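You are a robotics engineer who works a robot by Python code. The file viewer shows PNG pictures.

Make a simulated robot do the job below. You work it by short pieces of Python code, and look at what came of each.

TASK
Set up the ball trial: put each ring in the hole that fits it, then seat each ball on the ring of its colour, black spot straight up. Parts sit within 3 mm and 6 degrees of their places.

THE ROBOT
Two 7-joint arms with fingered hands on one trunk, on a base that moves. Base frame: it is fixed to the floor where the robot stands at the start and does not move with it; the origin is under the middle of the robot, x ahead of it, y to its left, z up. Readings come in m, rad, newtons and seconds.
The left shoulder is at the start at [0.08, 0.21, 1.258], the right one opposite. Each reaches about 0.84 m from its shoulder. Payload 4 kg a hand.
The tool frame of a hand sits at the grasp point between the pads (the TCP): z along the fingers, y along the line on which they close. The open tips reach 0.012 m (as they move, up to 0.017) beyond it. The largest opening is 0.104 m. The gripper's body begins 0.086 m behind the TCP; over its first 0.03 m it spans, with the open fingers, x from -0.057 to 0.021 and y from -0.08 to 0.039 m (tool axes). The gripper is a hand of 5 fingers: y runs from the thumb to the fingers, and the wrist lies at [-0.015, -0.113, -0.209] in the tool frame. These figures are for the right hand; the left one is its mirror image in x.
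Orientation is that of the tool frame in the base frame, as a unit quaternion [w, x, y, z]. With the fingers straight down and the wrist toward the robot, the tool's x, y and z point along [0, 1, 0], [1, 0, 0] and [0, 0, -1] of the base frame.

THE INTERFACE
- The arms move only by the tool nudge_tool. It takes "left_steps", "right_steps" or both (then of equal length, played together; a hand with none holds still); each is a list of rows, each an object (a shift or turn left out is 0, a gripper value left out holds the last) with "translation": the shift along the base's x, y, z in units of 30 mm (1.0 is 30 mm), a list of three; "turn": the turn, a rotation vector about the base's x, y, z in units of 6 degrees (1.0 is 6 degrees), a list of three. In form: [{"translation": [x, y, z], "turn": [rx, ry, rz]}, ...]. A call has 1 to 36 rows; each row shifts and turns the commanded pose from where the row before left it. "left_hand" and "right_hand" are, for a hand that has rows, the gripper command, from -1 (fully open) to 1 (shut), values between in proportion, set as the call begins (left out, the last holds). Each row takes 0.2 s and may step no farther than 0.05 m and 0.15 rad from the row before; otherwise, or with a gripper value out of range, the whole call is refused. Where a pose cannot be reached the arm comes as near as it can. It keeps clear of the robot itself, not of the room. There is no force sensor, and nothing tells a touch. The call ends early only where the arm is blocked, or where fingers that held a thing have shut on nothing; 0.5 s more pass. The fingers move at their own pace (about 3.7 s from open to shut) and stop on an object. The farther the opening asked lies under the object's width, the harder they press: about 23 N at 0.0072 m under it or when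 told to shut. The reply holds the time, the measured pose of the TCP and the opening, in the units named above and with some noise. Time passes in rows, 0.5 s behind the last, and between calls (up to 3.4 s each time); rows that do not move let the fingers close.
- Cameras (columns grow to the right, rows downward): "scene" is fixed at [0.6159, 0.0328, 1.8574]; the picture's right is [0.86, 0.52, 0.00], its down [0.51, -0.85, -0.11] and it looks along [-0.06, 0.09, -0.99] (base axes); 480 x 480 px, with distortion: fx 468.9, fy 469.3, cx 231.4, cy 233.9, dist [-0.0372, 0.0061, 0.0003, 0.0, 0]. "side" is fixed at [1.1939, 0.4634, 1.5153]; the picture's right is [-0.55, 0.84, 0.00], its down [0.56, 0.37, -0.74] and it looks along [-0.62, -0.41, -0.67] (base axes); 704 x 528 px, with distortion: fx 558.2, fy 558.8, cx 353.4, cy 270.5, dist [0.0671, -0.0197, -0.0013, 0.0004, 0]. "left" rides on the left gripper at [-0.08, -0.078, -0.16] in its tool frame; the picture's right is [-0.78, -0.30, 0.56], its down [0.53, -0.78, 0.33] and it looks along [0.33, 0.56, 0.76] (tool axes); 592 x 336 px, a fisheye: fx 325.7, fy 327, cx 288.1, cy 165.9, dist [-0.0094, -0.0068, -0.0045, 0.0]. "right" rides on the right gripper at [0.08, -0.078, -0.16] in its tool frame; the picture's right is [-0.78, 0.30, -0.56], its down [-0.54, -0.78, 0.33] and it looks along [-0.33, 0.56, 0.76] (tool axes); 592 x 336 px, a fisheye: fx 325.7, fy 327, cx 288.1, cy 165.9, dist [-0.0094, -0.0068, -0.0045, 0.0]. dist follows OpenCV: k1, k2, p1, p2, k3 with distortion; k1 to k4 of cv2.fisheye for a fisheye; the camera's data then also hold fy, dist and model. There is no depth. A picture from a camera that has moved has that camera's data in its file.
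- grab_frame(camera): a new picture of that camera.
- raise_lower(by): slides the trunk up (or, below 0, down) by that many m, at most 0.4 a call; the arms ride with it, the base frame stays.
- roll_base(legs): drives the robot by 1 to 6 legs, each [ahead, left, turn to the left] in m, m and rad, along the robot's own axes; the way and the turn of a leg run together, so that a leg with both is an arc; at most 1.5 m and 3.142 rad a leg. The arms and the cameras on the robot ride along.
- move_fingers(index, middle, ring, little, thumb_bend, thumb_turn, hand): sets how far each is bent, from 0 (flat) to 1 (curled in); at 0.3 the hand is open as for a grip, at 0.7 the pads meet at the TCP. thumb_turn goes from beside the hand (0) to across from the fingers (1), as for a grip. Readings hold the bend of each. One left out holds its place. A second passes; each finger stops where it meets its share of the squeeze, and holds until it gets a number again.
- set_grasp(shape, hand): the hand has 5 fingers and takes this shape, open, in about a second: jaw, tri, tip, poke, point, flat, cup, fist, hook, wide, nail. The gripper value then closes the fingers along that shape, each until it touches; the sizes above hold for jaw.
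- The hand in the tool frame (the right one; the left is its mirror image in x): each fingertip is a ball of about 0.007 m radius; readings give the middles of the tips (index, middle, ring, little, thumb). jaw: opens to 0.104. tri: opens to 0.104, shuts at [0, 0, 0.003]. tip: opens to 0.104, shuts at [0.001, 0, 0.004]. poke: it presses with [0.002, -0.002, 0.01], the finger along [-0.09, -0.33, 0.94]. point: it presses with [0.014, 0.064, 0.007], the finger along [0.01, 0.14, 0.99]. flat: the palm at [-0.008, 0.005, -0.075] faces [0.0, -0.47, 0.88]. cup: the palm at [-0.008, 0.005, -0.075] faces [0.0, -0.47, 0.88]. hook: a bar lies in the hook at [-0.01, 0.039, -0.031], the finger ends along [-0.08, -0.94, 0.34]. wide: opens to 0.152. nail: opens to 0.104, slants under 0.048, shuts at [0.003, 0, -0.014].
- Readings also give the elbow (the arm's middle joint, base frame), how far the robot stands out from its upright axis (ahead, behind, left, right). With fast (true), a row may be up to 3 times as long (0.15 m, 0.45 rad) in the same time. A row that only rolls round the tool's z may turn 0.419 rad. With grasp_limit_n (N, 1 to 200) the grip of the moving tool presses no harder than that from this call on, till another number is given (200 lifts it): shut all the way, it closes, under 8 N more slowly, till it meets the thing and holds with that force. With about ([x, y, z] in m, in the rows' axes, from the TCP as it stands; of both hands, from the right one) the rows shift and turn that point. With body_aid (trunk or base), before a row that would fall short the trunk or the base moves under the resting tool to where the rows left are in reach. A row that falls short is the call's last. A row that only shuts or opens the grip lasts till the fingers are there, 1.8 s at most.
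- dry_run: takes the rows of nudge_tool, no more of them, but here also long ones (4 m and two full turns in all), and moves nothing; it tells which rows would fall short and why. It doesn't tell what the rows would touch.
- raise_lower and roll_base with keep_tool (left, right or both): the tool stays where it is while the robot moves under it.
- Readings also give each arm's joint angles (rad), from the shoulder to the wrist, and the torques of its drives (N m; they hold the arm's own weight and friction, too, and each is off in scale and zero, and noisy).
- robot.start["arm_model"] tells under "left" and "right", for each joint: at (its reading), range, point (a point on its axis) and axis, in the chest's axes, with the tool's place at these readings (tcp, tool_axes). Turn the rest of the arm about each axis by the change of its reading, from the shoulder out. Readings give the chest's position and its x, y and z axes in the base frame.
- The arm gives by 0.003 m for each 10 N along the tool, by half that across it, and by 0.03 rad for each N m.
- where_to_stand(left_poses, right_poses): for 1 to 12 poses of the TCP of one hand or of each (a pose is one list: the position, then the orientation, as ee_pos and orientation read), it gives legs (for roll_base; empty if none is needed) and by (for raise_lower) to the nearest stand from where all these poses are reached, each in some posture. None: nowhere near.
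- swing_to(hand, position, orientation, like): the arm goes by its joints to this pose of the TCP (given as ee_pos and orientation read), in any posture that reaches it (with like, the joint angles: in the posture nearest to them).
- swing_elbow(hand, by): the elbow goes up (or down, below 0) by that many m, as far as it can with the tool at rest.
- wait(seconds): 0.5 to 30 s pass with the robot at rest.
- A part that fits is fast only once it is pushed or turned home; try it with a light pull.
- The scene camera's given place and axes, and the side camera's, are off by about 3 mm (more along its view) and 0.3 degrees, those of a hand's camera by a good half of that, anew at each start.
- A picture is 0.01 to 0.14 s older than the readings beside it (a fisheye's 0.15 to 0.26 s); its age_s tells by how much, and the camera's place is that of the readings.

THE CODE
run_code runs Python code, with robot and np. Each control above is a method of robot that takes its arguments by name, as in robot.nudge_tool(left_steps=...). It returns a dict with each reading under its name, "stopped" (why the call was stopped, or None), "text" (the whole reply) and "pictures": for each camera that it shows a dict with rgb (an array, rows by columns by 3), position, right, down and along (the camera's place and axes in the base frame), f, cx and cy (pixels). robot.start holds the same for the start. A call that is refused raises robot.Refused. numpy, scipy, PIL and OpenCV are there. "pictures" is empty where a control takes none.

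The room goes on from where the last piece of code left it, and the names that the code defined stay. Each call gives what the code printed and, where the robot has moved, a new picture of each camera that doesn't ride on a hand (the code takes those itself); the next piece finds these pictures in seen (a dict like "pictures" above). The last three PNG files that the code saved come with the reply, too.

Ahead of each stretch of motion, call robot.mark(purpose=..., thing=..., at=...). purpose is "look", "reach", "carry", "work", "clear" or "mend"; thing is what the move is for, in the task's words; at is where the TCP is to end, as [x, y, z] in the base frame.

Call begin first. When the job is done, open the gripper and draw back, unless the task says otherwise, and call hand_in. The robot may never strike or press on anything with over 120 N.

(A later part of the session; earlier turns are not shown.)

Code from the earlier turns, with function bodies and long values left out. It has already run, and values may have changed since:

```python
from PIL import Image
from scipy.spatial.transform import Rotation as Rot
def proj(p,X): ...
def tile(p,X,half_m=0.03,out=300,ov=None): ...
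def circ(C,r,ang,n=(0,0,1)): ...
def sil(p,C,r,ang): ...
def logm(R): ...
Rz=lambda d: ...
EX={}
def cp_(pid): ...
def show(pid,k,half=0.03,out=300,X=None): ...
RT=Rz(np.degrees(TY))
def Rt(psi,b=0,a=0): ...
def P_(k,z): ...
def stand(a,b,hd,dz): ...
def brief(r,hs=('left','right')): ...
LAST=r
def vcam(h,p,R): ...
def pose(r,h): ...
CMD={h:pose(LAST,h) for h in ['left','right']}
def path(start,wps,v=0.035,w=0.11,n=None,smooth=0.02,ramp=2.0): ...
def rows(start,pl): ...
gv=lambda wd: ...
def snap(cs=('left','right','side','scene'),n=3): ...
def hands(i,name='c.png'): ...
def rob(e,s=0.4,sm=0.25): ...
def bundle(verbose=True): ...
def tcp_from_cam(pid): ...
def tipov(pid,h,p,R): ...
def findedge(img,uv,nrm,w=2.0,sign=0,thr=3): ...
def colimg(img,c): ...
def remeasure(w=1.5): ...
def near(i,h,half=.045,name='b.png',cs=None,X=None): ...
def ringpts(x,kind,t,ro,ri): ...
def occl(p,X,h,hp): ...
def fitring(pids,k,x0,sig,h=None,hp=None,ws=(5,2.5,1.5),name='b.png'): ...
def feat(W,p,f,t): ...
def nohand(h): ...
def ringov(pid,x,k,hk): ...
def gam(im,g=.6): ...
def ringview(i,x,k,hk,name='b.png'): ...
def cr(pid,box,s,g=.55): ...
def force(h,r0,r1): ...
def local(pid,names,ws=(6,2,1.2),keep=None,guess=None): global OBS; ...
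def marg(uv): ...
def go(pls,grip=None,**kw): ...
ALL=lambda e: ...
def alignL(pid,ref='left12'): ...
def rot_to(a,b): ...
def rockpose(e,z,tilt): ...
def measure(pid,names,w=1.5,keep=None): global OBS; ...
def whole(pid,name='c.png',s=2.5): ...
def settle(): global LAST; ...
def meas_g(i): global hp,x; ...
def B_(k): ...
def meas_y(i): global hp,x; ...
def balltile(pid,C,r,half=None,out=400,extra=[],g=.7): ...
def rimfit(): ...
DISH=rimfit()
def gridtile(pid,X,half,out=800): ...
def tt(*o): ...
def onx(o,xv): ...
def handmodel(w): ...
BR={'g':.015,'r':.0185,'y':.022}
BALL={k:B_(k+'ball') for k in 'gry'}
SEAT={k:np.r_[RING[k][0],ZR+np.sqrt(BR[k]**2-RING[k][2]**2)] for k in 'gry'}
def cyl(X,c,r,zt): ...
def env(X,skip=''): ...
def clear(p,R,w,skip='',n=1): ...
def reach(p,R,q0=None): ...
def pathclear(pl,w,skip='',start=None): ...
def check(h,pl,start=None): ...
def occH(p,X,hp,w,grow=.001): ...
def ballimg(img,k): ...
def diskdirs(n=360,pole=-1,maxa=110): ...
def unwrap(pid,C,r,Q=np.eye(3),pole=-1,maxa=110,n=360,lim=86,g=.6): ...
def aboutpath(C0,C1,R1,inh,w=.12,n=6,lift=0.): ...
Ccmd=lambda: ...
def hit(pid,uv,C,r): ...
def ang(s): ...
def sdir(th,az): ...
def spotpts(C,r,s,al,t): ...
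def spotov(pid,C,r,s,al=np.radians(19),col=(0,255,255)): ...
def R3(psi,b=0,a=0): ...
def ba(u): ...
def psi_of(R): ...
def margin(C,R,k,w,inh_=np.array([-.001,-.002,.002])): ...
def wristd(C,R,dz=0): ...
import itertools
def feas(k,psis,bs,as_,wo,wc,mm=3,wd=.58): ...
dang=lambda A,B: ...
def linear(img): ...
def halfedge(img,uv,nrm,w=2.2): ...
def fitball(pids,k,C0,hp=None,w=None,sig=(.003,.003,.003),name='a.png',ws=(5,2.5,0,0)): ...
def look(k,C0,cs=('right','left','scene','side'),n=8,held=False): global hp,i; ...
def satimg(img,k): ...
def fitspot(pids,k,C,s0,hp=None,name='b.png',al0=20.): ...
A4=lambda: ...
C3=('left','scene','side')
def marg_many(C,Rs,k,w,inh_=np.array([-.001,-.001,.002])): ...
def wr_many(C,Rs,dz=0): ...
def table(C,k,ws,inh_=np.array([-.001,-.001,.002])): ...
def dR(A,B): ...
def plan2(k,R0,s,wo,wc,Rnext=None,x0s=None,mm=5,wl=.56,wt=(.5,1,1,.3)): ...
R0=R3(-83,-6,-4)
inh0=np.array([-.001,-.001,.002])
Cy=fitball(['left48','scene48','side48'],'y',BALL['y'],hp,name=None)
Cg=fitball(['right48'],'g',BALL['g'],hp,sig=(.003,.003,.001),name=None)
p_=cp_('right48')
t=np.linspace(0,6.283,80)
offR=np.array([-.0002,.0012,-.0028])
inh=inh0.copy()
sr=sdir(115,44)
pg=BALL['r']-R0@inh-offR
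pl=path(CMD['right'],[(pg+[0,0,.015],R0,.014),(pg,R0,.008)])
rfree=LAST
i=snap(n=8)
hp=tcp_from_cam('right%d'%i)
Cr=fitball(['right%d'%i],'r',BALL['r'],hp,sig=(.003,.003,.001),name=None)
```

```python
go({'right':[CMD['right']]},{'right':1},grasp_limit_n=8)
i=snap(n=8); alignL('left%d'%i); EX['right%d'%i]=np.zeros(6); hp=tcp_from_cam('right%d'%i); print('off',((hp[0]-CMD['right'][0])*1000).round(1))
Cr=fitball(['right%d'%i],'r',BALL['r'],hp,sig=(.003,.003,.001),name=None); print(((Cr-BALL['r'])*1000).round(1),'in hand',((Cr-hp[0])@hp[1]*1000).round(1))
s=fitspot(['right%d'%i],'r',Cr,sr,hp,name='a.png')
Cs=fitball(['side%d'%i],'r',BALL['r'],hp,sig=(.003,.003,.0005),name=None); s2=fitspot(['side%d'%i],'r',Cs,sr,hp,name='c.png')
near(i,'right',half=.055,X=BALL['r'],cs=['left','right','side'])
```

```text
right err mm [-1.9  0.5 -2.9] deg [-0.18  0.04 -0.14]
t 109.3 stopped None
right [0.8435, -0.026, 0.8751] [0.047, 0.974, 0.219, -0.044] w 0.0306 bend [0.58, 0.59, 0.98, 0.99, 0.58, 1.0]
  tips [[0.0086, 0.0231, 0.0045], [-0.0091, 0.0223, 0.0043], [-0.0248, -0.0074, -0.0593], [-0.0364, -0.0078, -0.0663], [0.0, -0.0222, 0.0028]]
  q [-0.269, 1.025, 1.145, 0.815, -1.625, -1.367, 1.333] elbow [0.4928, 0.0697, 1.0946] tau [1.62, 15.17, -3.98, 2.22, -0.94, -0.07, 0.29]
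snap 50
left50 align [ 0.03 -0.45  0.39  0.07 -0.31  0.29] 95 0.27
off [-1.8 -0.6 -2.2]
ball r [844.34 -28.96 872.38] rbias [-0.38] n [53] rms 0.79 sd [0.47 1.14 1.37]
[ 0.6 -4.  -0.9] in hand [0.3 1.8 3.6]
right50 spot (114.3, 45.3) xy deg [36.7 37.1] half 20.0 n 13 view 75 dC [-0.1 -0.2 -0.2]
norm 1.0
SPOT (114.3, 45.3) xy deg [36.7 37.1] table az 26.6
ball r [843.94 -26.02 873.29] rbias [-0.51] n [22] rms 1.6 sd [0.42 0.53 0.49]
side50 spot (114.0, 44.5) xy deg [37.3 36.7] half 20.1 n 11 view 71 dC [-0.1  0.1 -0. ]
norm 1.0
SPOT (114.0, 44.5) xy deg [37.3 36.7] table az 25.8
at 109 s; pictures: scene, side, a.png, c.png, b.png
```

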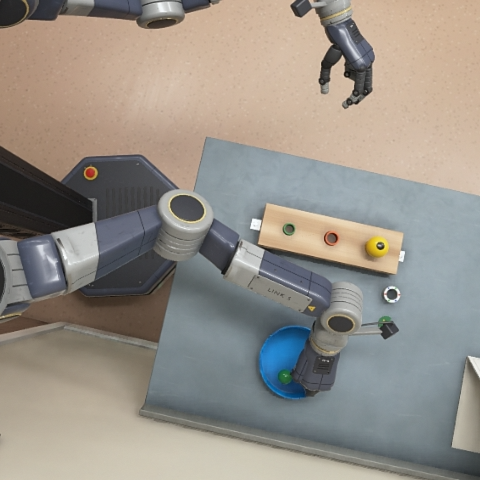

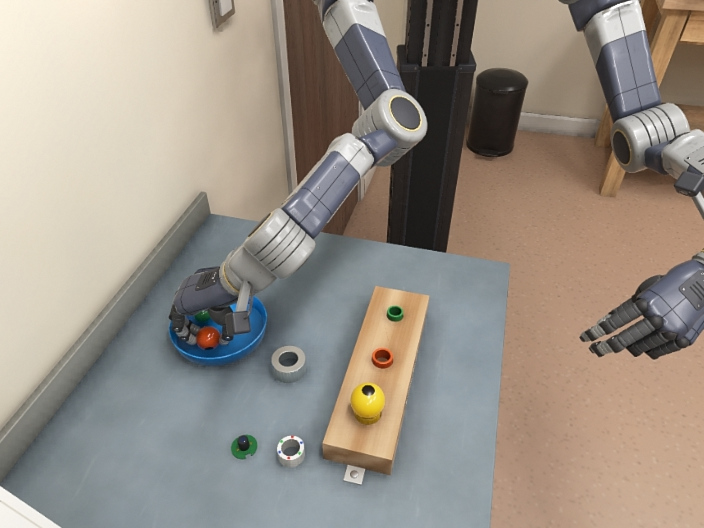

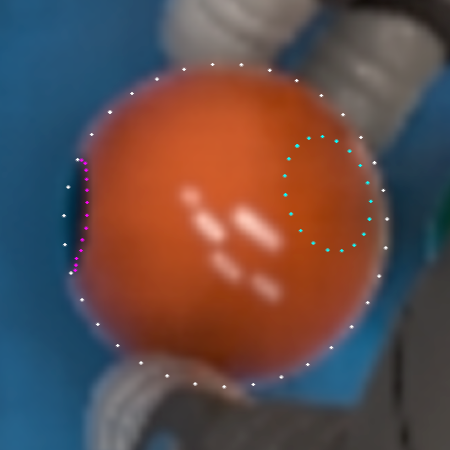

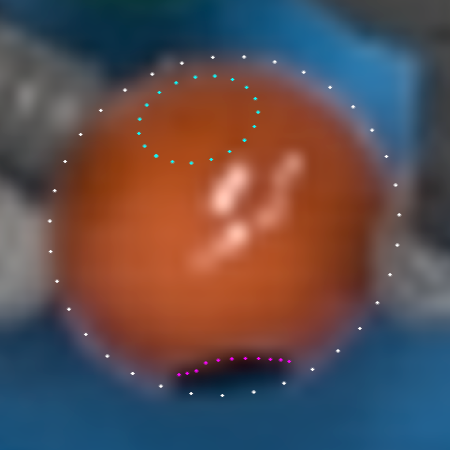

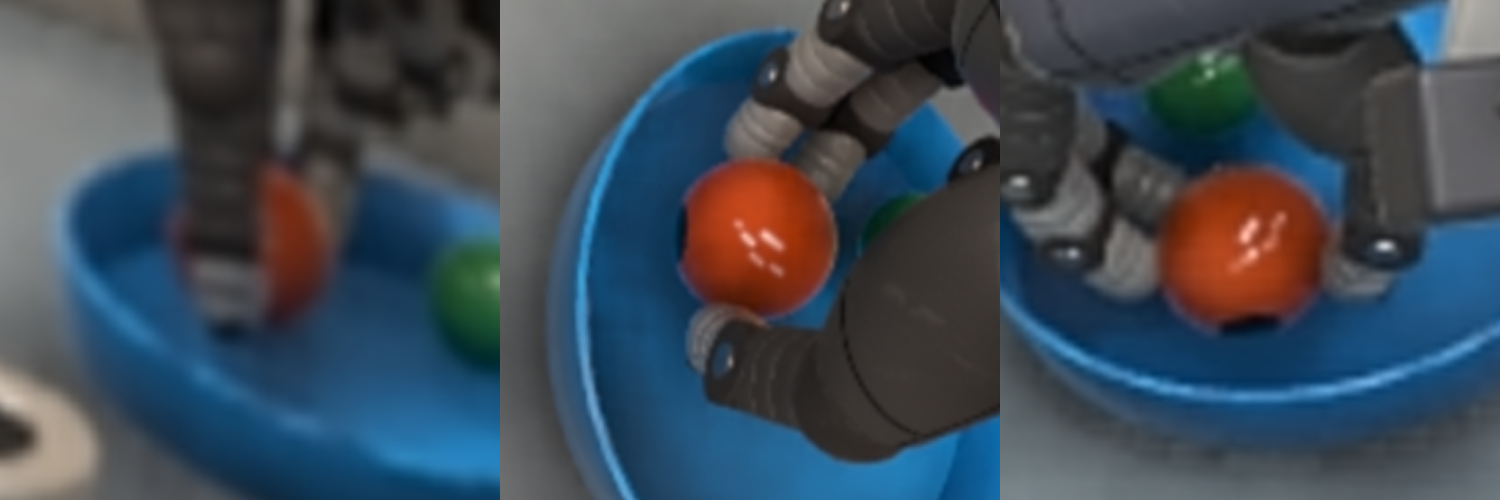

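```python
sr=sdir(114.2,45); inh=np.array([0.0002,.001,.003])
for g in [(-60,50,0),(-60,55,0),(-55,55,5),(-50,55,5),(-40,55,5),(-40,60,3),(-30,60,3)]:
    R1=R3(*g); s1=R1@R0.T@sr; print(g,'s1',ang(s1@RT),reach(SEAT['r'],R1)[:2],round(margin(SEAT['r'],R1,'r',.05,inh),1))
    for bf,af in [(50,0),(55,3)]:
        best=[]
        for psf in range(-70,21,5):
            Rf=R3(psf,bf,af)
            for yw in range(-40,41,5):
                R2=rot_to([0,0,1],s1)@Rz(yw)@Rf; m=marg_many(SEAT['r'],np.array([R2,Rf]),'r',.05); w=wr_many(SEAT['r'],np.array([R2,Rf]))
                if m.min()>6.5 and w.max()<.56: best.append((round(dR(R1,R2)+dR(R2,Rf)+.2*dR(Rf,Rt(-5,10))),psf,round(psi_of(R2)),np.round(ba(R2[2])).tolist(),m.round(1).tolist(),w.max().round(3)))
        print('    ',bf,af,sorted(best)[:1])
```

```text
(-60, 50, 0) s1 (60.2, 52.3) (np.float64(0.0001), [-1.23, 0.65, 1.35, 1.43, -1.22, -0.69, 1.81]) 8.2
     50 0 [(132, -40, -44, [-10.0, -11.0], [9.6, 9.9], np.float64(0.541))]
     55 3 [(128, -40, -49, [-3.0, -13.0], [8.2, 8.0], np.float64(0.534))]
(-60, 55, 0) s1 (55.6, 53.5) (np.float64(0.0), [-1.27, 0.61, 1.4, 1.43, -1.27, -0.6, 1.94]) 2.6
     50 0 [(128, -50, -47, [-4.0, -15.0], [7.2, 9.9], np.float64(0.533))]
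     55 3 [(123, -40, -47, [1.0, -9.0], [10.4, 8.0], np.float64(0.512))]
(-55, 55, 5) s1 (53.7, 55.2) (np.float64(0.0002), [-1.26, 0.65, 1.49, 1.49, -0.91, -0.54, 1.55]) 1.9
     50 0 [(125, -45, -44, [-3.0, -12.0], [8.8, 9.9], np.float64(0.518))]
     55 3 [(121, -40, -46, [3.0, -10.0], [9.9, 8.0], np.float64(0.504))]
(-50, 55, 5) s1 (53.7, 60.2) (np.float64(0.0001), [-1.24, 0.63, 1.5, 1.52, -0.67, -0.54, 1.3]) 3.4
     50 0 [(125, -45, -42, [-2.0, -16.0], [6.7, 9.9], np.float64(0.512))]
     55 3 [(120, -40, -41, [3.0, -10.0], [9.9, 8.0], np.float64(0.492))]
(-40, 55, 5) s1 (53.7, 70.2) (np.float64(0.0), [-1.17, 0.58, 1.48, 1.55, -0.23, -0.6, 0.84]) 6.6
     50 0 [(124, -35, -32, [-2.0, -16.0], [6.7, 9.9], np.float64(0.486))]
     55 3 [(119, -35, -35, [4.0, -14.0], [7.8, 8.0], np.float64(0.474))]
(-40, 60, 3) s1 (49.8, 72.8) (np.float64(0.0), [-1.22, 0.48, 1.48, 1.53, -0.14, -0.48, 0.91]) 3.1
     50 0 [(120, -35, -29, [2.0, -14.0], [8.2, 9.9], np.float64(0.468))]
     55 3 [(115, -35, -35, [8.0, -15.0], [7.4, 8.0], np.float64(0.462))]
(-30, 60, 3) s1 (49.8, 82.8) (np.float64(0.0001), [-1.08, 0.46, 1.43, 1.52, 0.26, -0.63, 0.47]) 7.0
     50 0 [(119, -25, -19, [2.0, -14.0], [8.2, 9.9], np.float64(0.447))]
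     55 3 [(114, -25, -25, [8.0, -15.0], [7.4, 8.0], np.float64(0.441))]
at 109 s; pictures: none, as the robot has not moved
```

```python
R1=R3(-40,53,4)
C0=Ccmd(); offR=np.array([-.001,.0005,-.0028]); p,R=CMD['right']
def slerp(A,B,s): return Rot.from_rotvec(logm(B@A.T)*s).as_matrix()@A
at=lambda C,R: (C-R@inh-offR,R)
Ch=SEAT['r']+[0,0,.008]
wps=[(p+[0,0,.03],R,.015),at(C0*.7+SEAT['r']*.3+[0,0,.065],slerp(R,R1,.3)),at(C0*.1+SEAT['r']*.9+[0,0,.042],slerp(R,R1,.92)),at(Ch+[0,0,.012],R1)+(.018,),at(Ch,R1)+(.01,)]
pl=path(CMD['right'],wps,v=.035,w=.125); pathclear(pl,.031,'r'); ok=check('right',pl)
print([round(min(float(d[0]) for d in env((p+offR+R@inh)[None],'r').values())*1000-18,1) for p,R in pl])
```

```text
clear [(8.3, 'thumb', 'floor'), (12.9, 'index', 'rim'), (18.9, 'index', 'rim'), (31.3, 'index', 'rim'), (38.7, 'thumb', 'rim'), (52.5, 'thumb', 'rim'), (59.4, 'middle', 'rim'), (60.9, 'middle', 'G'), (59.3, 'middle', 'G'), (58.6, 'middle', 'G'), (57.2, 'thumb', 'board'), (49.5, 'thumb', 'ringr'), (42.5, 'middle', 'board'), (28.4, 'middle', 'ringr'), (16.5, 'middle', 'ringr'), (9.6, 'middle', 'ringr'), (7.5, 'middle', 'ringr')]
right 17 rows; ik worst 0.0002 q [-1.17  0.63  1.5   1.59 -0.28 -0.65  0.79] elbow min b,z -0.092 1.014
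every row is in reach
[2.4, 12.5, 27.0, 34.3, 39.8, 50.1, 56.1, 55.7, 55.8, 58.0, 49.9, 43.7, 32.4, 23.2, 13.6, 6.8, 4.4]
at 109 s; pictures: scene, side
```

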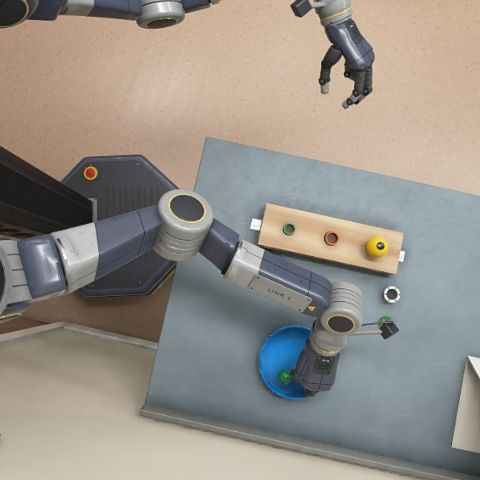

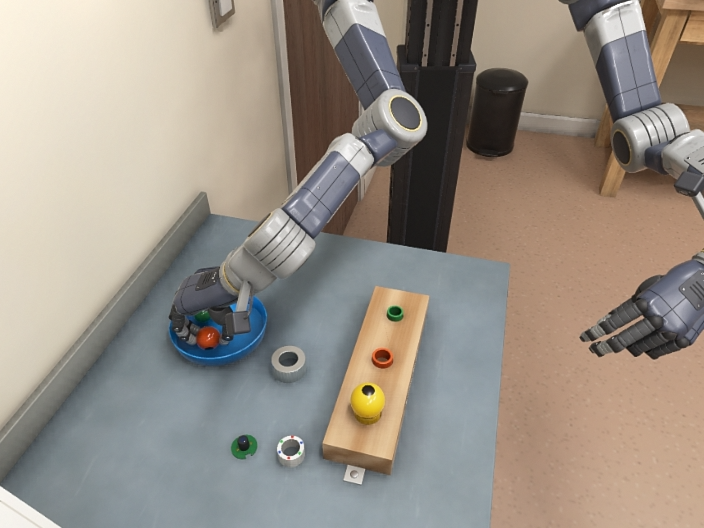

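```python
R1=R3(-38,53,1); print(clear(SEAT['r']-R1@inh,R1,.032,'r',4))
wps=[(p+[0,0,.03],R,.015),at(C0*.7+SEAT['r']*.3+[0,0,.065],slerp(R,R1,.3)),at(C0*.1+SEAT['r']*.9+[0,0,.042],slerp(R,R1,.92)),at(Ch+[0,0,.012],R1)+(.018,),at(Ch,R1)+(.01,)] if False else None
p,R=CMD['right']
wps=[(p+[0,0,.03],R,.015),at(C0*.7+SEAT['r']*.3+[0,0,.065],slerp(R,R1,.3)),at(C0*.1+SEAT['r']*.9+[0,0,.042],slerp(R,R1,.92)),at(Ch+[0,0,.012],R1)+(.018,),at(Ch,R1)+(.01,)]
pl=path(CMD['right'],wps,v=.035,w=.125); pathclear(pl,.031,'r')
if check('right',pl):
    robot.mark(purpose='carry',thing='red ball',at=[float(v) for v in at(SEAT['r'],R1)[0]])
    go({'right':pl+[pl[-1]]*2},grasp_limit_n=8)
    C=look('r',Ch,cs=C3,held=True); s=fitspot(A4(),'r',C,R1@R0.T@sr,hp); print('pred',ang(R1@R0.T@sr)); near(i,'right',name='c.png')
```

```text
[(2.7, 'middle', 'ringr'), (9.0, 'middle', 'board'), (37.5, 'thumb', 'ringg'), (39.5, 'index', 'bally')]
clear [(8.3, 'thumb', 'floor'), (12.9, 'index', 'rim'), (19.3, 'index', 'rim'), (31.8, 'index', 'rim'), (39.0, 'thumb', 'rim'), (52.5, 'thumb', 'rim'), (59.7, 'middle', 'rim'), (61.3, 'middle', 'G'), (59.8, 'middle', 'G'), (59.2, 'middle', 'G'), (56.6, 'thumb', 'board'), (49.1, 'thumb', 'ringr'), (42.6, 'thumb', 'ringr'), (30.0, 'middle', 'ringr'), (18.0, 'middle', 'ringr'), (10.8, 'middle', 'ringr'), (8.7, 'middle', 'ringr')]
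right 17 rows; ik worst 0.0002 q [-1.18  0.59  1.48  1.59 -0.23 -0.62  0.75] elbow min b,z -0.092 1.006
every row is in reach
right err mm [-1.5  1.3 -1.6] deg [ 0.09 -0.08 -0.25]
t 113.3 stopped None
right [0.7449, 0.2203, 0.9237] [-0.264, 0.733, 0.513, 0.361] w 0.0296 bend [0.58, 0.59, 1.0, 1.0, 0.58, 1.0]
  tips [[0.0086, 0.0212, 0.0042], [-0.0091, 0.0211, 0.0046], [-0.0253, -0.004, -0.0662], [-0.0372, -0.0059, -0.0698], [0.0, -0.0222, 0.0028]]
  q [-1.19, 0.585, 1.499, 1.587, -0.229, -0.604, 0.752] elbow [0.2913, 0.0242, 1.0056] tau [1.65, 8.55, -3.99, 4.05, 0.12, 0.88, 0.22]
snap 51
left51 align [ 0.21 -0.34 -0.04 -0.1   0.29 -0.18] 76 0.29
right51 EX [-1.19  1.91  0.53 -0.28  0.07 -2.83] n 101 rms 0.68
off [-0.6  2.2 -3. ] [ 0.15  0.01 -0.24]
ball r [746.48 223.3  922.55] rbias [ 0.09  0.16 -0.3 ] n [34, 11, 29] rms 0.99 sd [0.17 0.13 0.19]
in hand [ 1.5 -0.   1.6] to seat [-0.64  1.71  9.72]
right51 spot (51.8, 95.7) xy deg [-4.5 44.8] half 20.1 n 16 view 70 dC [ 0.1  0.4 -0. ]
left51 spot (53.7, 95.8) xy deg [-4.6 45.9] half 18.4 n 28 view 33 dC [-0.   0.  -0.1]
scene51 spot (56.4, 93.9) xy deg [-3.2 47.6] half 20.4 n 11 view 68 dC [-0.1  0.1  0. ]
side51 spot (53.1, 92.6) xy deg [-2.1 45.7] half 18.8 n 27 view 47 dC [-0.1 -0.1  0.1]
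norm 0.982
SPOT (53.8, 94.3) xy deg [-3.4 46.1] table az 75.6
pred (57.1, 93.1)
at 113 s; pictures: scene, side, a.png, b.png, c.png
```

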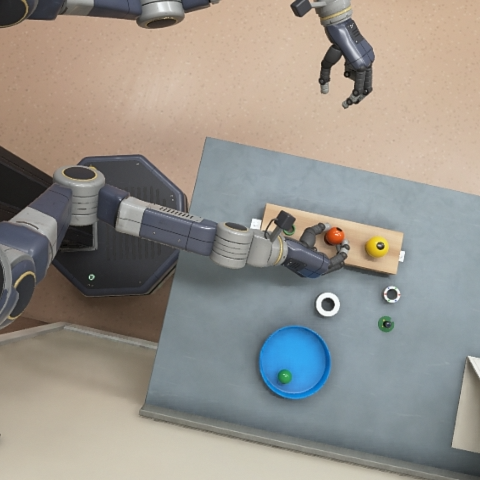

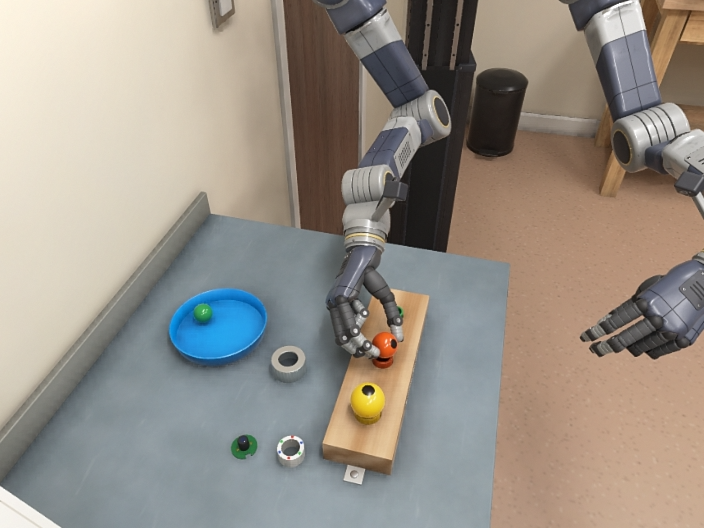

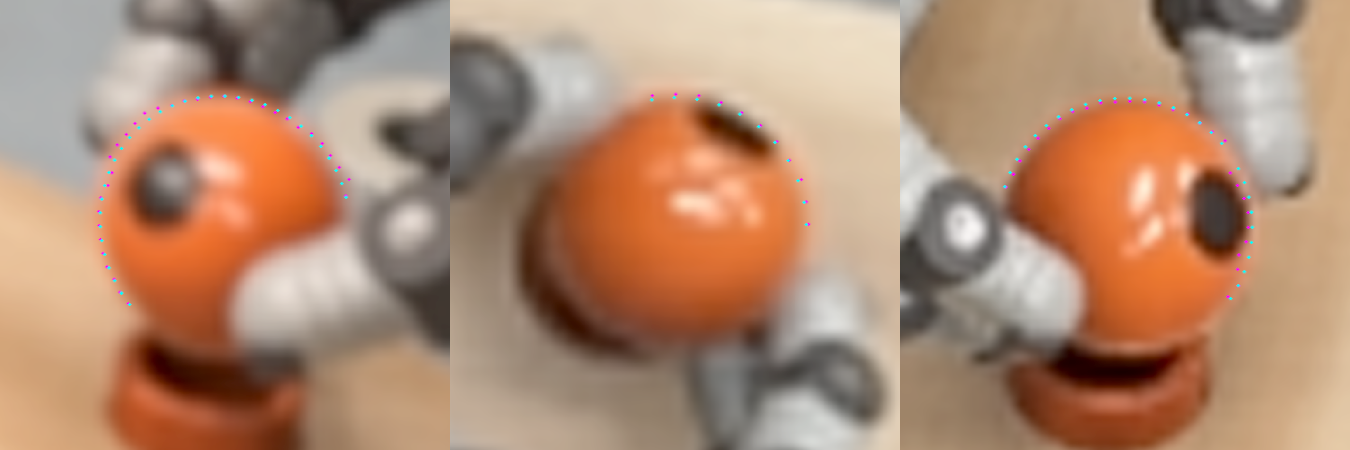

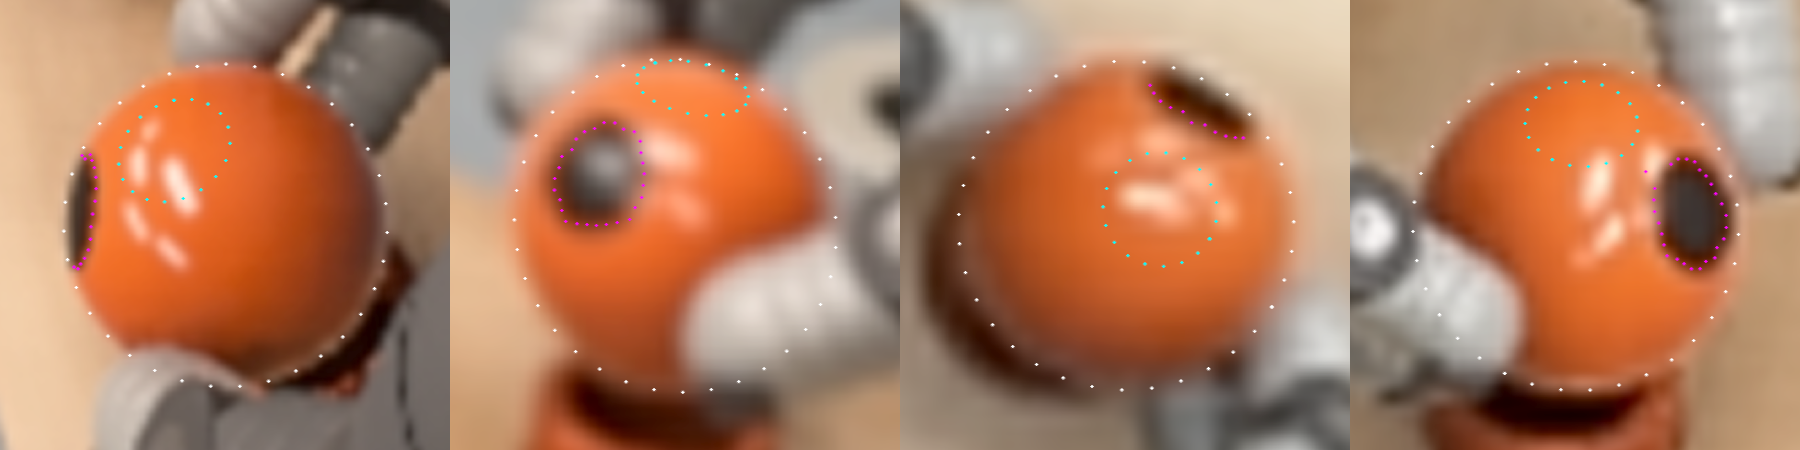

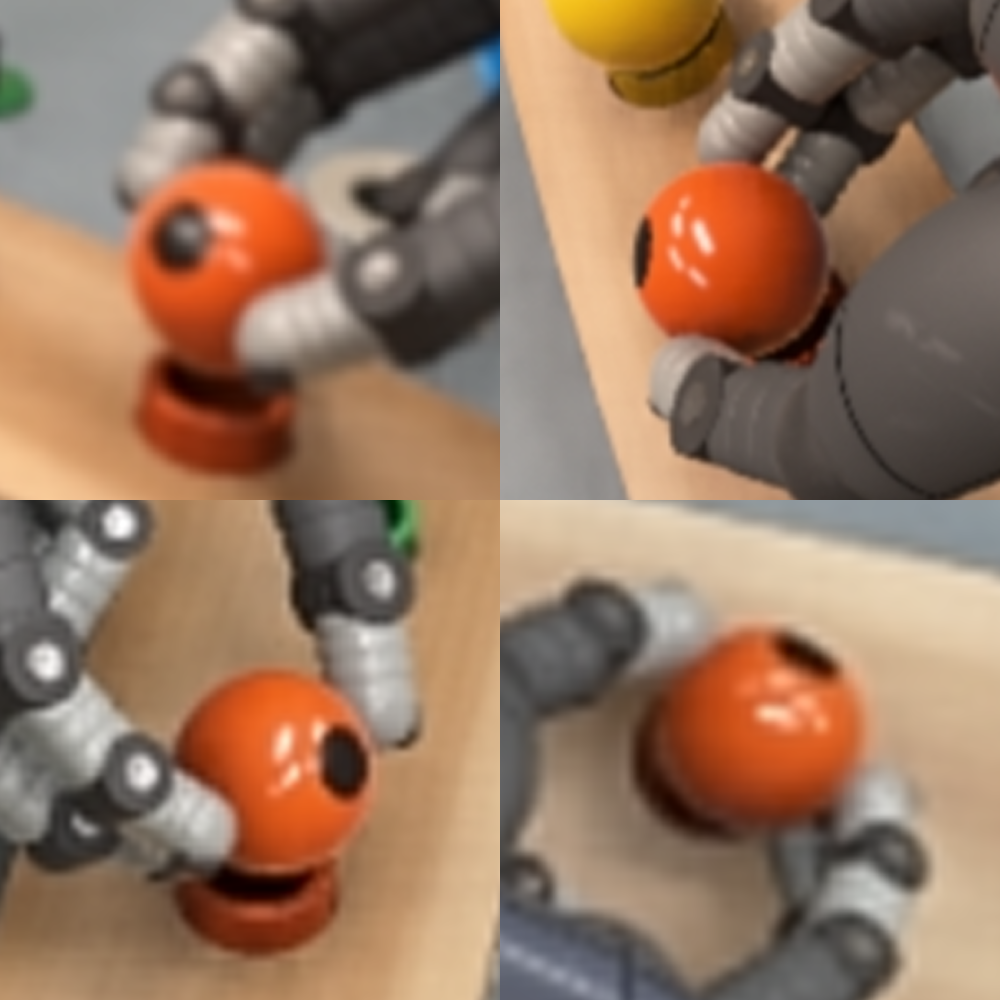

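```python
offR=hp[0]-CMD['right'][0]; inh=(C-hp[0])@hp[1]
d=SEAT['r']+[.0004,-.0002,.0002]-C; p,R=CMD['right']; rfree=LAST
pl=path(CMD['right'],[(p+d*[1,1,.6],R,.006),(p+d,R,.004)],ramp=1.5)
go({'right':pl},grasp_limit_n=8); print(force('right',rfree,LAST))
C=look('r',SEAT['r'],cs=C3,held=True)
```

```text
right err mm [-1.9  0.9 -2.6] deg [ 0.09 -0.08 -0.25]
t 114.4 stopped None
right [0.7455, 0.218, 0.9132] [-0.264, 0.733, 0.513, 0.361] w 0.0297 bend [0.58, 0.59, 1.0, 1.0, 0.58, 1.0]
  tips [[0.0086, 0.0212, 0.0042], [-0.0091, 0.0211, 0.0046], [-0.0253, -0.004, -0.0662], [-0.0372, -0.0059, -0.0698], [0.0, -0.0222, 0.0028]]
  q [-1.194, 0.562, 1.504, 1.566, -0.206, -0.579, 0.754] elbow [0.2886, 0.0186, 1.0] tau [0.96, 7.35, -3.41, 4.49, 0.1, 0.84, 0.22]
[ 4.3303  3.1204 -1.6763]
snap 52
left52 align [ 0.17 -0.28  0.08 -0.12  0.15 -0.06] 74 0.27
right52 EX [-1.74  1.09 -0.53  1.46 -1.7  -0.81] n 112 rms 0.6
off [-1.2  2.5 -2.9] [ 0.05  0.08 -0.19]
ball r [747.78 221.42 913.23] rbias [-0.16 -0.06 -0.35] n [32, 11, 28] rms 1.19 sd [0.16 0.13 0.21]
in hand [1.6 0.9 1.6] to seat [ 0.66 -0.18  0.4 ]
at 114 s; pictures: scene, side, a.png
```

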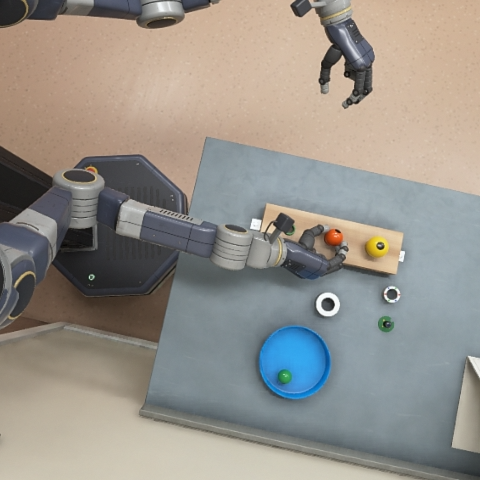

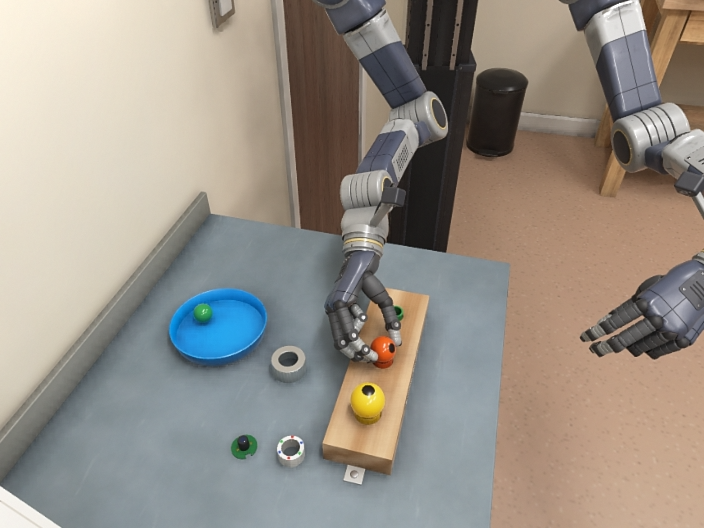

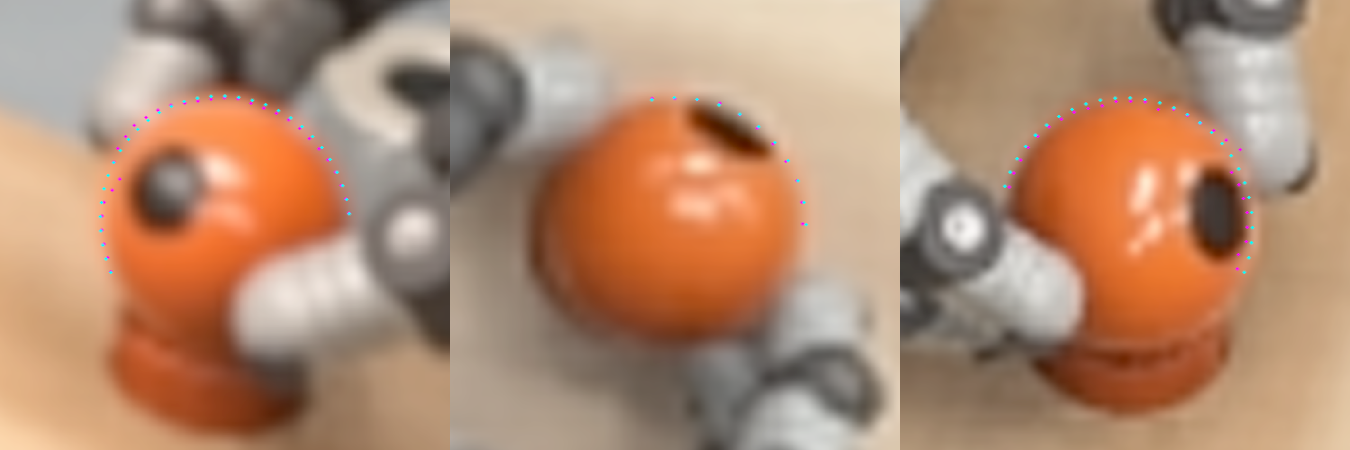

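```python
robot.mark(purpose='clear',thing='red ball',at=[float(v) for v in CMD['right'][0]])
go({'right':[CMD['right']]},{'right':gv(.052)},grasp_limit_n=8)
C=look('r',SEAT['r'],cs=C3); s1=fitspot(A4(),'r',C,s,hp); BALL['r']=C.copy()
def regrip_opts(k,s1,wo,wc,bfs,afs,psfs,Rnext=None,n=6,m2=4.,mf=2.):
    R1=CMD['right'][1]; L=[]
    for bf,af,psf,yw in itertools.product(bfs,afs,psfs,range(-40,41,5)):
        Rf=R3(psf,bf,af); L.append(((psf,bf,af),rot_to([0,0,1],s1)@Rz(yw)@Rf,Rf))
    R2s=np.array([l[1] for l in L]); Rfs=np.array([l[2] for l in L]); z=np.array([0,0,.002])
    M2=np.minimum(marg_many(SEAT[k],R2s,k,wo,z),marg_many(SEAT[k],R2s,k,wc,z)); Mf=np.minimum(marg_many(SEAT[k],Rfs,k,wo,z),marg_many(SEAT[k],Rfs,k,wc,z)); w=np.maximum(wr_many(SEAT[k],R2s),wr_many(SEAT[k],Rfs))
    o=[(round(dR(R1,R2)+dR(R2,Rf)+(.2*dR(Rf,Rnext) if Rnext is not None else 0),1),g,round(psi_of(R2)),np.round(ba(R2[2])).tolist(),round(float(a),1),round(float(b),1),round(float(c),3),j) for j,((g,R2,Rf),a,b,c) in enumerate(zip(L,M2,Mf,w)) if a>m2 and b>mf and c<.56]
    o.sort()
    for x in o[:n]: print(x)
    return L
L=regrip_opts('r',s1,.052,.031,(40,45,50),(-3,0,3),range(-60,1,5),Rt(-5,10),n=12)
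```

```text
right err mm [-2.   0.8 -2.8] deg [ 0.09 -0.08 -0.25]
t 115.9 stopped None
right [0.7454, 0.2179, 0.913] [-0.264, 0.733, 0.513, 0.361] w 0.0515 bend [0.5, 0.5, 0.96, 0.97, 0.5, 1.0]
  tips [[0.0096, 0.033, 0.0037], [-0.0096, 0.0326, 0.0036], [-0.0243, -0.0062, -0.0573], [-0.0374, -0.0068, -0.0635], [0.0001, -0.0339, 0.0034]]
  q [-1.194, 0.562, 1.504, 1.566, -0.206, -0.579, 0.754] elbow [0.2886, 0.0186, 1.0] tau [1.3, 7.88, -3.51, 4.34, 0.11, 0.88, 0.18]
snap 53
left53 align [ 0.14 -0.33  0.09 -0.06  0.3  -0.2 ] 74 0.26
right53 EX [-1.15  1.12 -0.    1.73 -1.13 -0.65] n 114 rms 0.65
off [-1.   2.  -3.5] [ 0.02  0.1  -0.15]
ball r [747.27 221.38 912.88] rbias [-0.22  0.   -0.31] n [34, 19, 33] rms 1.01 sd [0.11 0.12 0.18]
in hand [1.9 0.1 1.5] to seat [ 0.15 -0.22  0.05]
right53 spot (52.0, 97.4) xy deg [-5.8 44.8] half 19.7 n 16 view 70 dC [-0.   0.4 -0.2]
left53 spot (53.9, 97.2) xy deg [-5.8 46. ] half 18.5 n 28 view 32 dC [ 0.   0.1 -0.2]
scene53 spot (55.6, 94.9) xy deg [-4.1 47.1] half 19.8 n 11 view 66 dC [-0.   0.1  0. ]
side53 spot (53.0, 92.9) xy deg [-2.3 45.7] half 19.2 n 27 view 47 dC [-0.2 -0.4  0.3]
norm 0.976
SPOT (54.2, 95.4) xy deg [-4.4 46.3] table az 76.7
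(120.3, (-25, 50, 3), -26, [-2.0, -12.0], 4.1, 2.1, 0.474, 1894)
(120.5, (-20, 50, 3), -26, [-2.0, -12.0], 4.1, 2.1, 0.474, 1910)
(120.6, (-30, 50, 3), -26, [-2.0, -12.0], 4.1, 2.1, 0.474, 1878)
(120.9, (-20, 50, 3), -23, [-3.0, -8.0], 5.5, 2.1, 0.473, 1911)
(121.1, (-25, 50, 3), -23, [-3.0, -8.0], 5.5, 2.1, 0.473, 1895)
(121.2, (-15, 50, 3), -23, [-3.0, -8.0], 5.5, 2.1, 0.473, 1927)
(121.3, (-15, 50, 3), -26, [-2.0, -12.0], 4.1, 2.1, 0.474, 1926)
(121.4, (-35, 50, 3), -26, [-2.0, -12.0], 4.1, 2.1, 0.474, 1862)
(121.6, (-20, 50, 0), -20, [-4.0, -9.0], 4.9, 3.2, 0.468, 1690)
(121.8, (-30, 50, 3), -23, [-3.0, -8.0], 5.5, 2.1, 0.473, 1879)
(121.8, (-25, 50, 0), -20, [-4.0, -9.0], 4.9, 3.2, 0.468, 1674)
(121.9, (-15, 50, 3), -20, [-4.0, -4.0], 6.9, 2.1, 0.475, 1928)
at 116 s; pictures: scene, side, a.png, b.png
```

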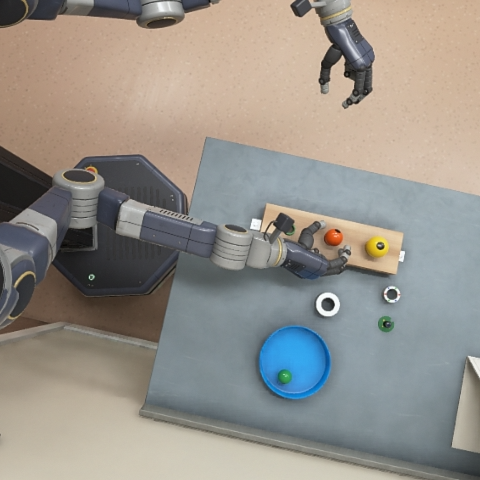

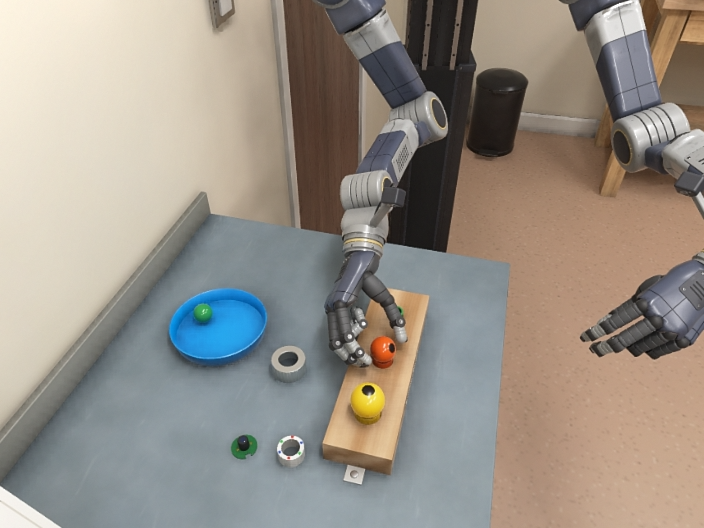

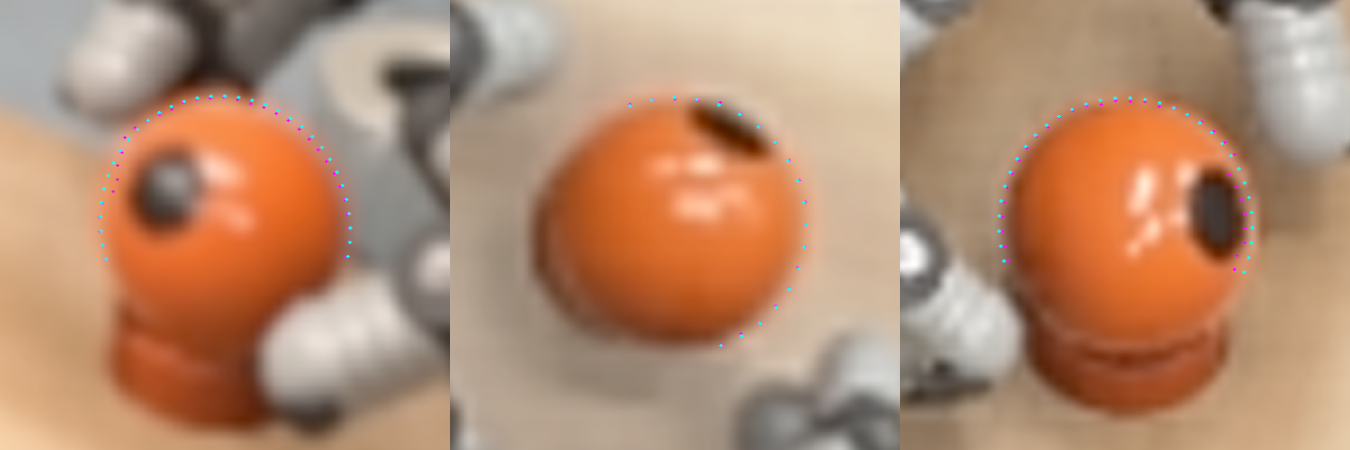

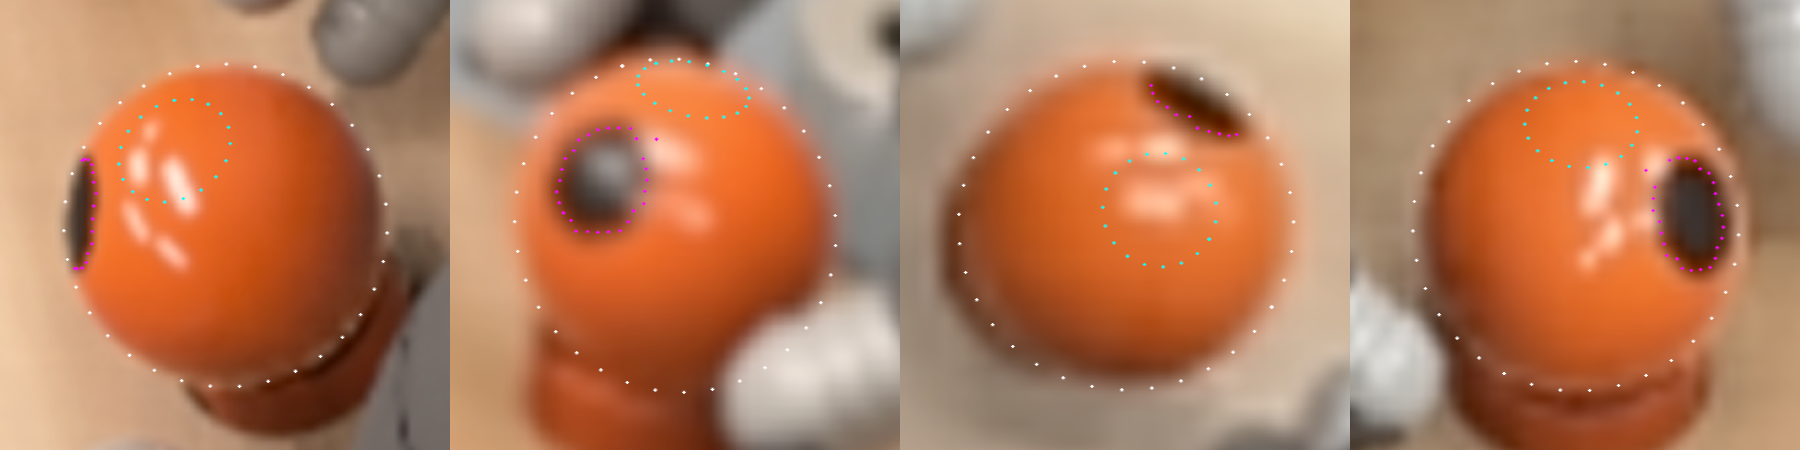

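```python
SEAT['r']=np.array([.7473,.2214,.9129])
for g in [(-20,-8,-6),(-18,-8,-6),(-15,-8,-3),(-22,-8,-8)]:
    R2=R3(*g); Rf=rot_to(s1,[0,0,1])@R2; print(g,round(psi_of(Rf)),np.round(ba(Rf[2]),1),clear(SEAT['r']-R2@[0,0,.002],R2,.052,'r',2),clear(SEAT['r']-R2@[0,0,.002],R2,.03,'r',1),clear(SEAT['r']-Rf@[0,0,.002],Rf,.03,'r',2))
R2=R3(-19,-8,-6); offR=hp[0]-CMD['right'][0]; inh_now=(C-hp[0])@hp[1]; inh=np.array([0,-.0005,.0025])
def rollpath(C0,C1,R1,in0,in1,off1,lift=0,n=6):
    R0=CMD['right'][1]; o=[]
    for u in np.linspace(0,1,n+1)[1:]:
        R=slerp(R0,R1,u); o.append((C0+u*(C1-C0)+[0,0,lift*np.sin(np.pi*u)]-R@(in0+u*(in1-in0))-(offR+u*(off1-offR)),R))
    return o
off2=np.array([-.001,.0012,-.003])
pl=path(CMD['right'],rollpath(C,C,R2,inh_now,inh,off2,lift=.003),w=.125); pathclear(pl,.0515); ok=check('right',pl)
```

```text
(-20, -8, -6) -22 [45.7  1.9] [(12.2, 'thumb', 'board'), (13.6, 'thumb', 'ringr')] (5.8, 'thumb', 'ringr') [(2.6, 'middle', 'ringr'), (8.8, 'middle', 'board')]
(-18, -8, -6) -21 [45.9  0.3] [(12.2, 'thumb', 'board'), (13.6, 'thumb', 'ringr')] (5.8, 'thumb', 'ringr') [(3.2, 'middle', 'ringr'), (9.4, 'middle', 'board')]
(-15, -8, -3) -17 [46.2 -0.3] [(13.9, 'thumb', 'board'), (14.6, 'thumb', 'ringr')] (6.9, 'thumb', 'ringr') [(3.4, 'middle', 'ringr'), (9.7, 'middle', 'board')]
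(-22, -8, -8) -25 [45.3  2.3] [(11.0, 'thumb', 'board'), (12.9, 'thumb', 'ringr')] (5.1, 'thumb', 'ringr') [(2.5, 'middle', 'ringr'), (8.7, 'middle', 'board')]
clear [(6.9, 'middle', 'board'), (7.8, 'thumb', 'ballr'), (7.7, 'thumb', 'ballr'), (7.6, 'thumb', 'ballr'), (7.5, 'thumb', 'ballr'), (7.4, 'thumb', 'ballr'), (7.3, 'thumb', 'ballr'), (7.3, 'thumb', 'ballr'), (7.3, 'thumb', 'ballr'), (7.3, 'thumb', 'ballr'), (7.3, 'thumb', 'ballr')]
right 11 rows; ik worst 0.0 q [-0.88  0.92  1.08  1.16 -1.3  -1.09  0.58] elbow min b,z -0.07 1.006
every row is in reach
at 116 s; pictures: scene, side
```

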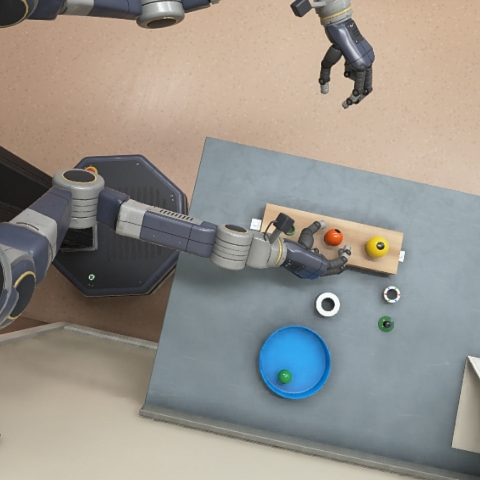

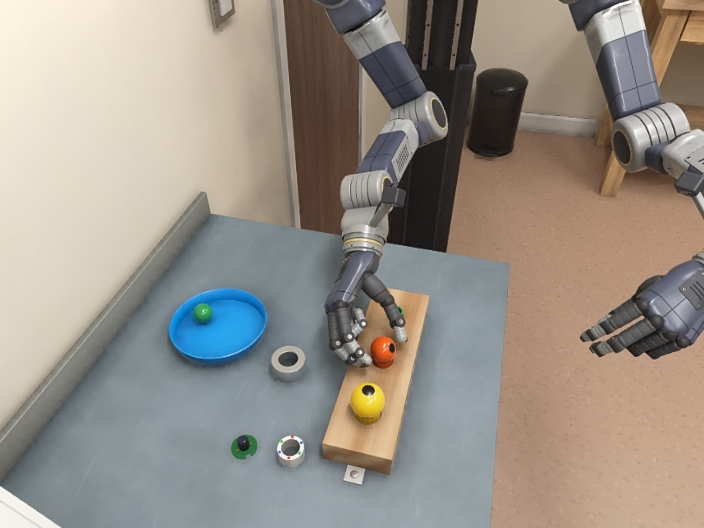

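```python
R2=R3(-18,-8,-6)
pl=path(CMD['right'],rollpath(C,C,R2,inh_now,inh,off2,lift=.003),w=.115)
P,N=handmodel(.0515); print([round(float((np.linalg.norm(p+offR+P[:,:3]@R.T-BALL['y'],axis=1)-P[:,3]-BR['y']).min())*1000) for p,R in pl])
robot.mark(purpose='reach',thing='red ball',at=[float(v) for v in pl[-1][0]])
go({'right':pl+[pl[-1]]},grasp_limit_n=8); offR=off2
C=look('r',SEAT['r']); s1=fitspot(A4(),'r',C,s1,hp); near(i,'right',name='c.png')
```

```text
[32, 31, 30, 30, 29, 28, 27, 26, 25, 23, 22, 21]
right err mm [-1.5  0.7 -3. ] deg [ 0.   -0.28  0.15]
t 118.9 stopped None
right [0.747, 0.2212, 0.9154] [0.088, 0.702, 0.707, -0.01] w 0.0514 bend [0.5, 0.5, 0.95, 0.96, 0.5, 1.0]
  tips [[0.0096, 0.033, 0.0037], [-0.0096, 0.0326, 0.0036], [-0.0249, -0.0066, -0.0564], [-0.0356, -0.0079, -0.061], [0.0001, -0.0339, 0.0034]]
  q [-0.897, 0.901, 1.08, 1.189, -1.269, -1.086, 0.56] elbow [0.3433, 0.0985, 1.0642] tau [1.7, 13.98, -4.4, 2.8, -0.64, 0.51, 0.32]
snap 54
left54 align [ 0.15 -0.22 -0.03 -0.19  0.5  -0.38] 65 0.28
right54 EX [-0.74  0.7   0.15  3.02  1.15 -0.24] n 66 rms 0.75
off [-1.6  0.9 -2.8] [ 0.06 -0.13 -0.03]
ball r [748.16 221.04 911.81] rbias [-0.27 -0.12  0.13 -0.04] n [47, 37, 1, 6] rms 0.87 sd [0.19 0.2  0.27]
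in hand [0.2 0.9 3.9] to seat [ 0.86 -0.36 -1.09]
right54 spot (52.8, 96.1) xy deg [-4.9 45.4] half 21.4 n 28 view 28 dC [ 0.1 -0.1 -0.1]
left54 spot (52.3, 98.5) xy deg [-6.7 44.8] half 18.7 n 28 view 31 dC [ 0.1  0.1 -0.1]
scene54 spot not seen
side54 spot (53.7, 101.9) xy deg [-9.5 45.2] half 19.8 n 8 view 53 dC [-0.1 -0.1  0.1]
norm 1.016
SPOT (52.4, 97.2) xy deg [-5.7 45.1] table az 78.5
at 119 s; pictures: scene, side, a.png, b.png, c.png
```

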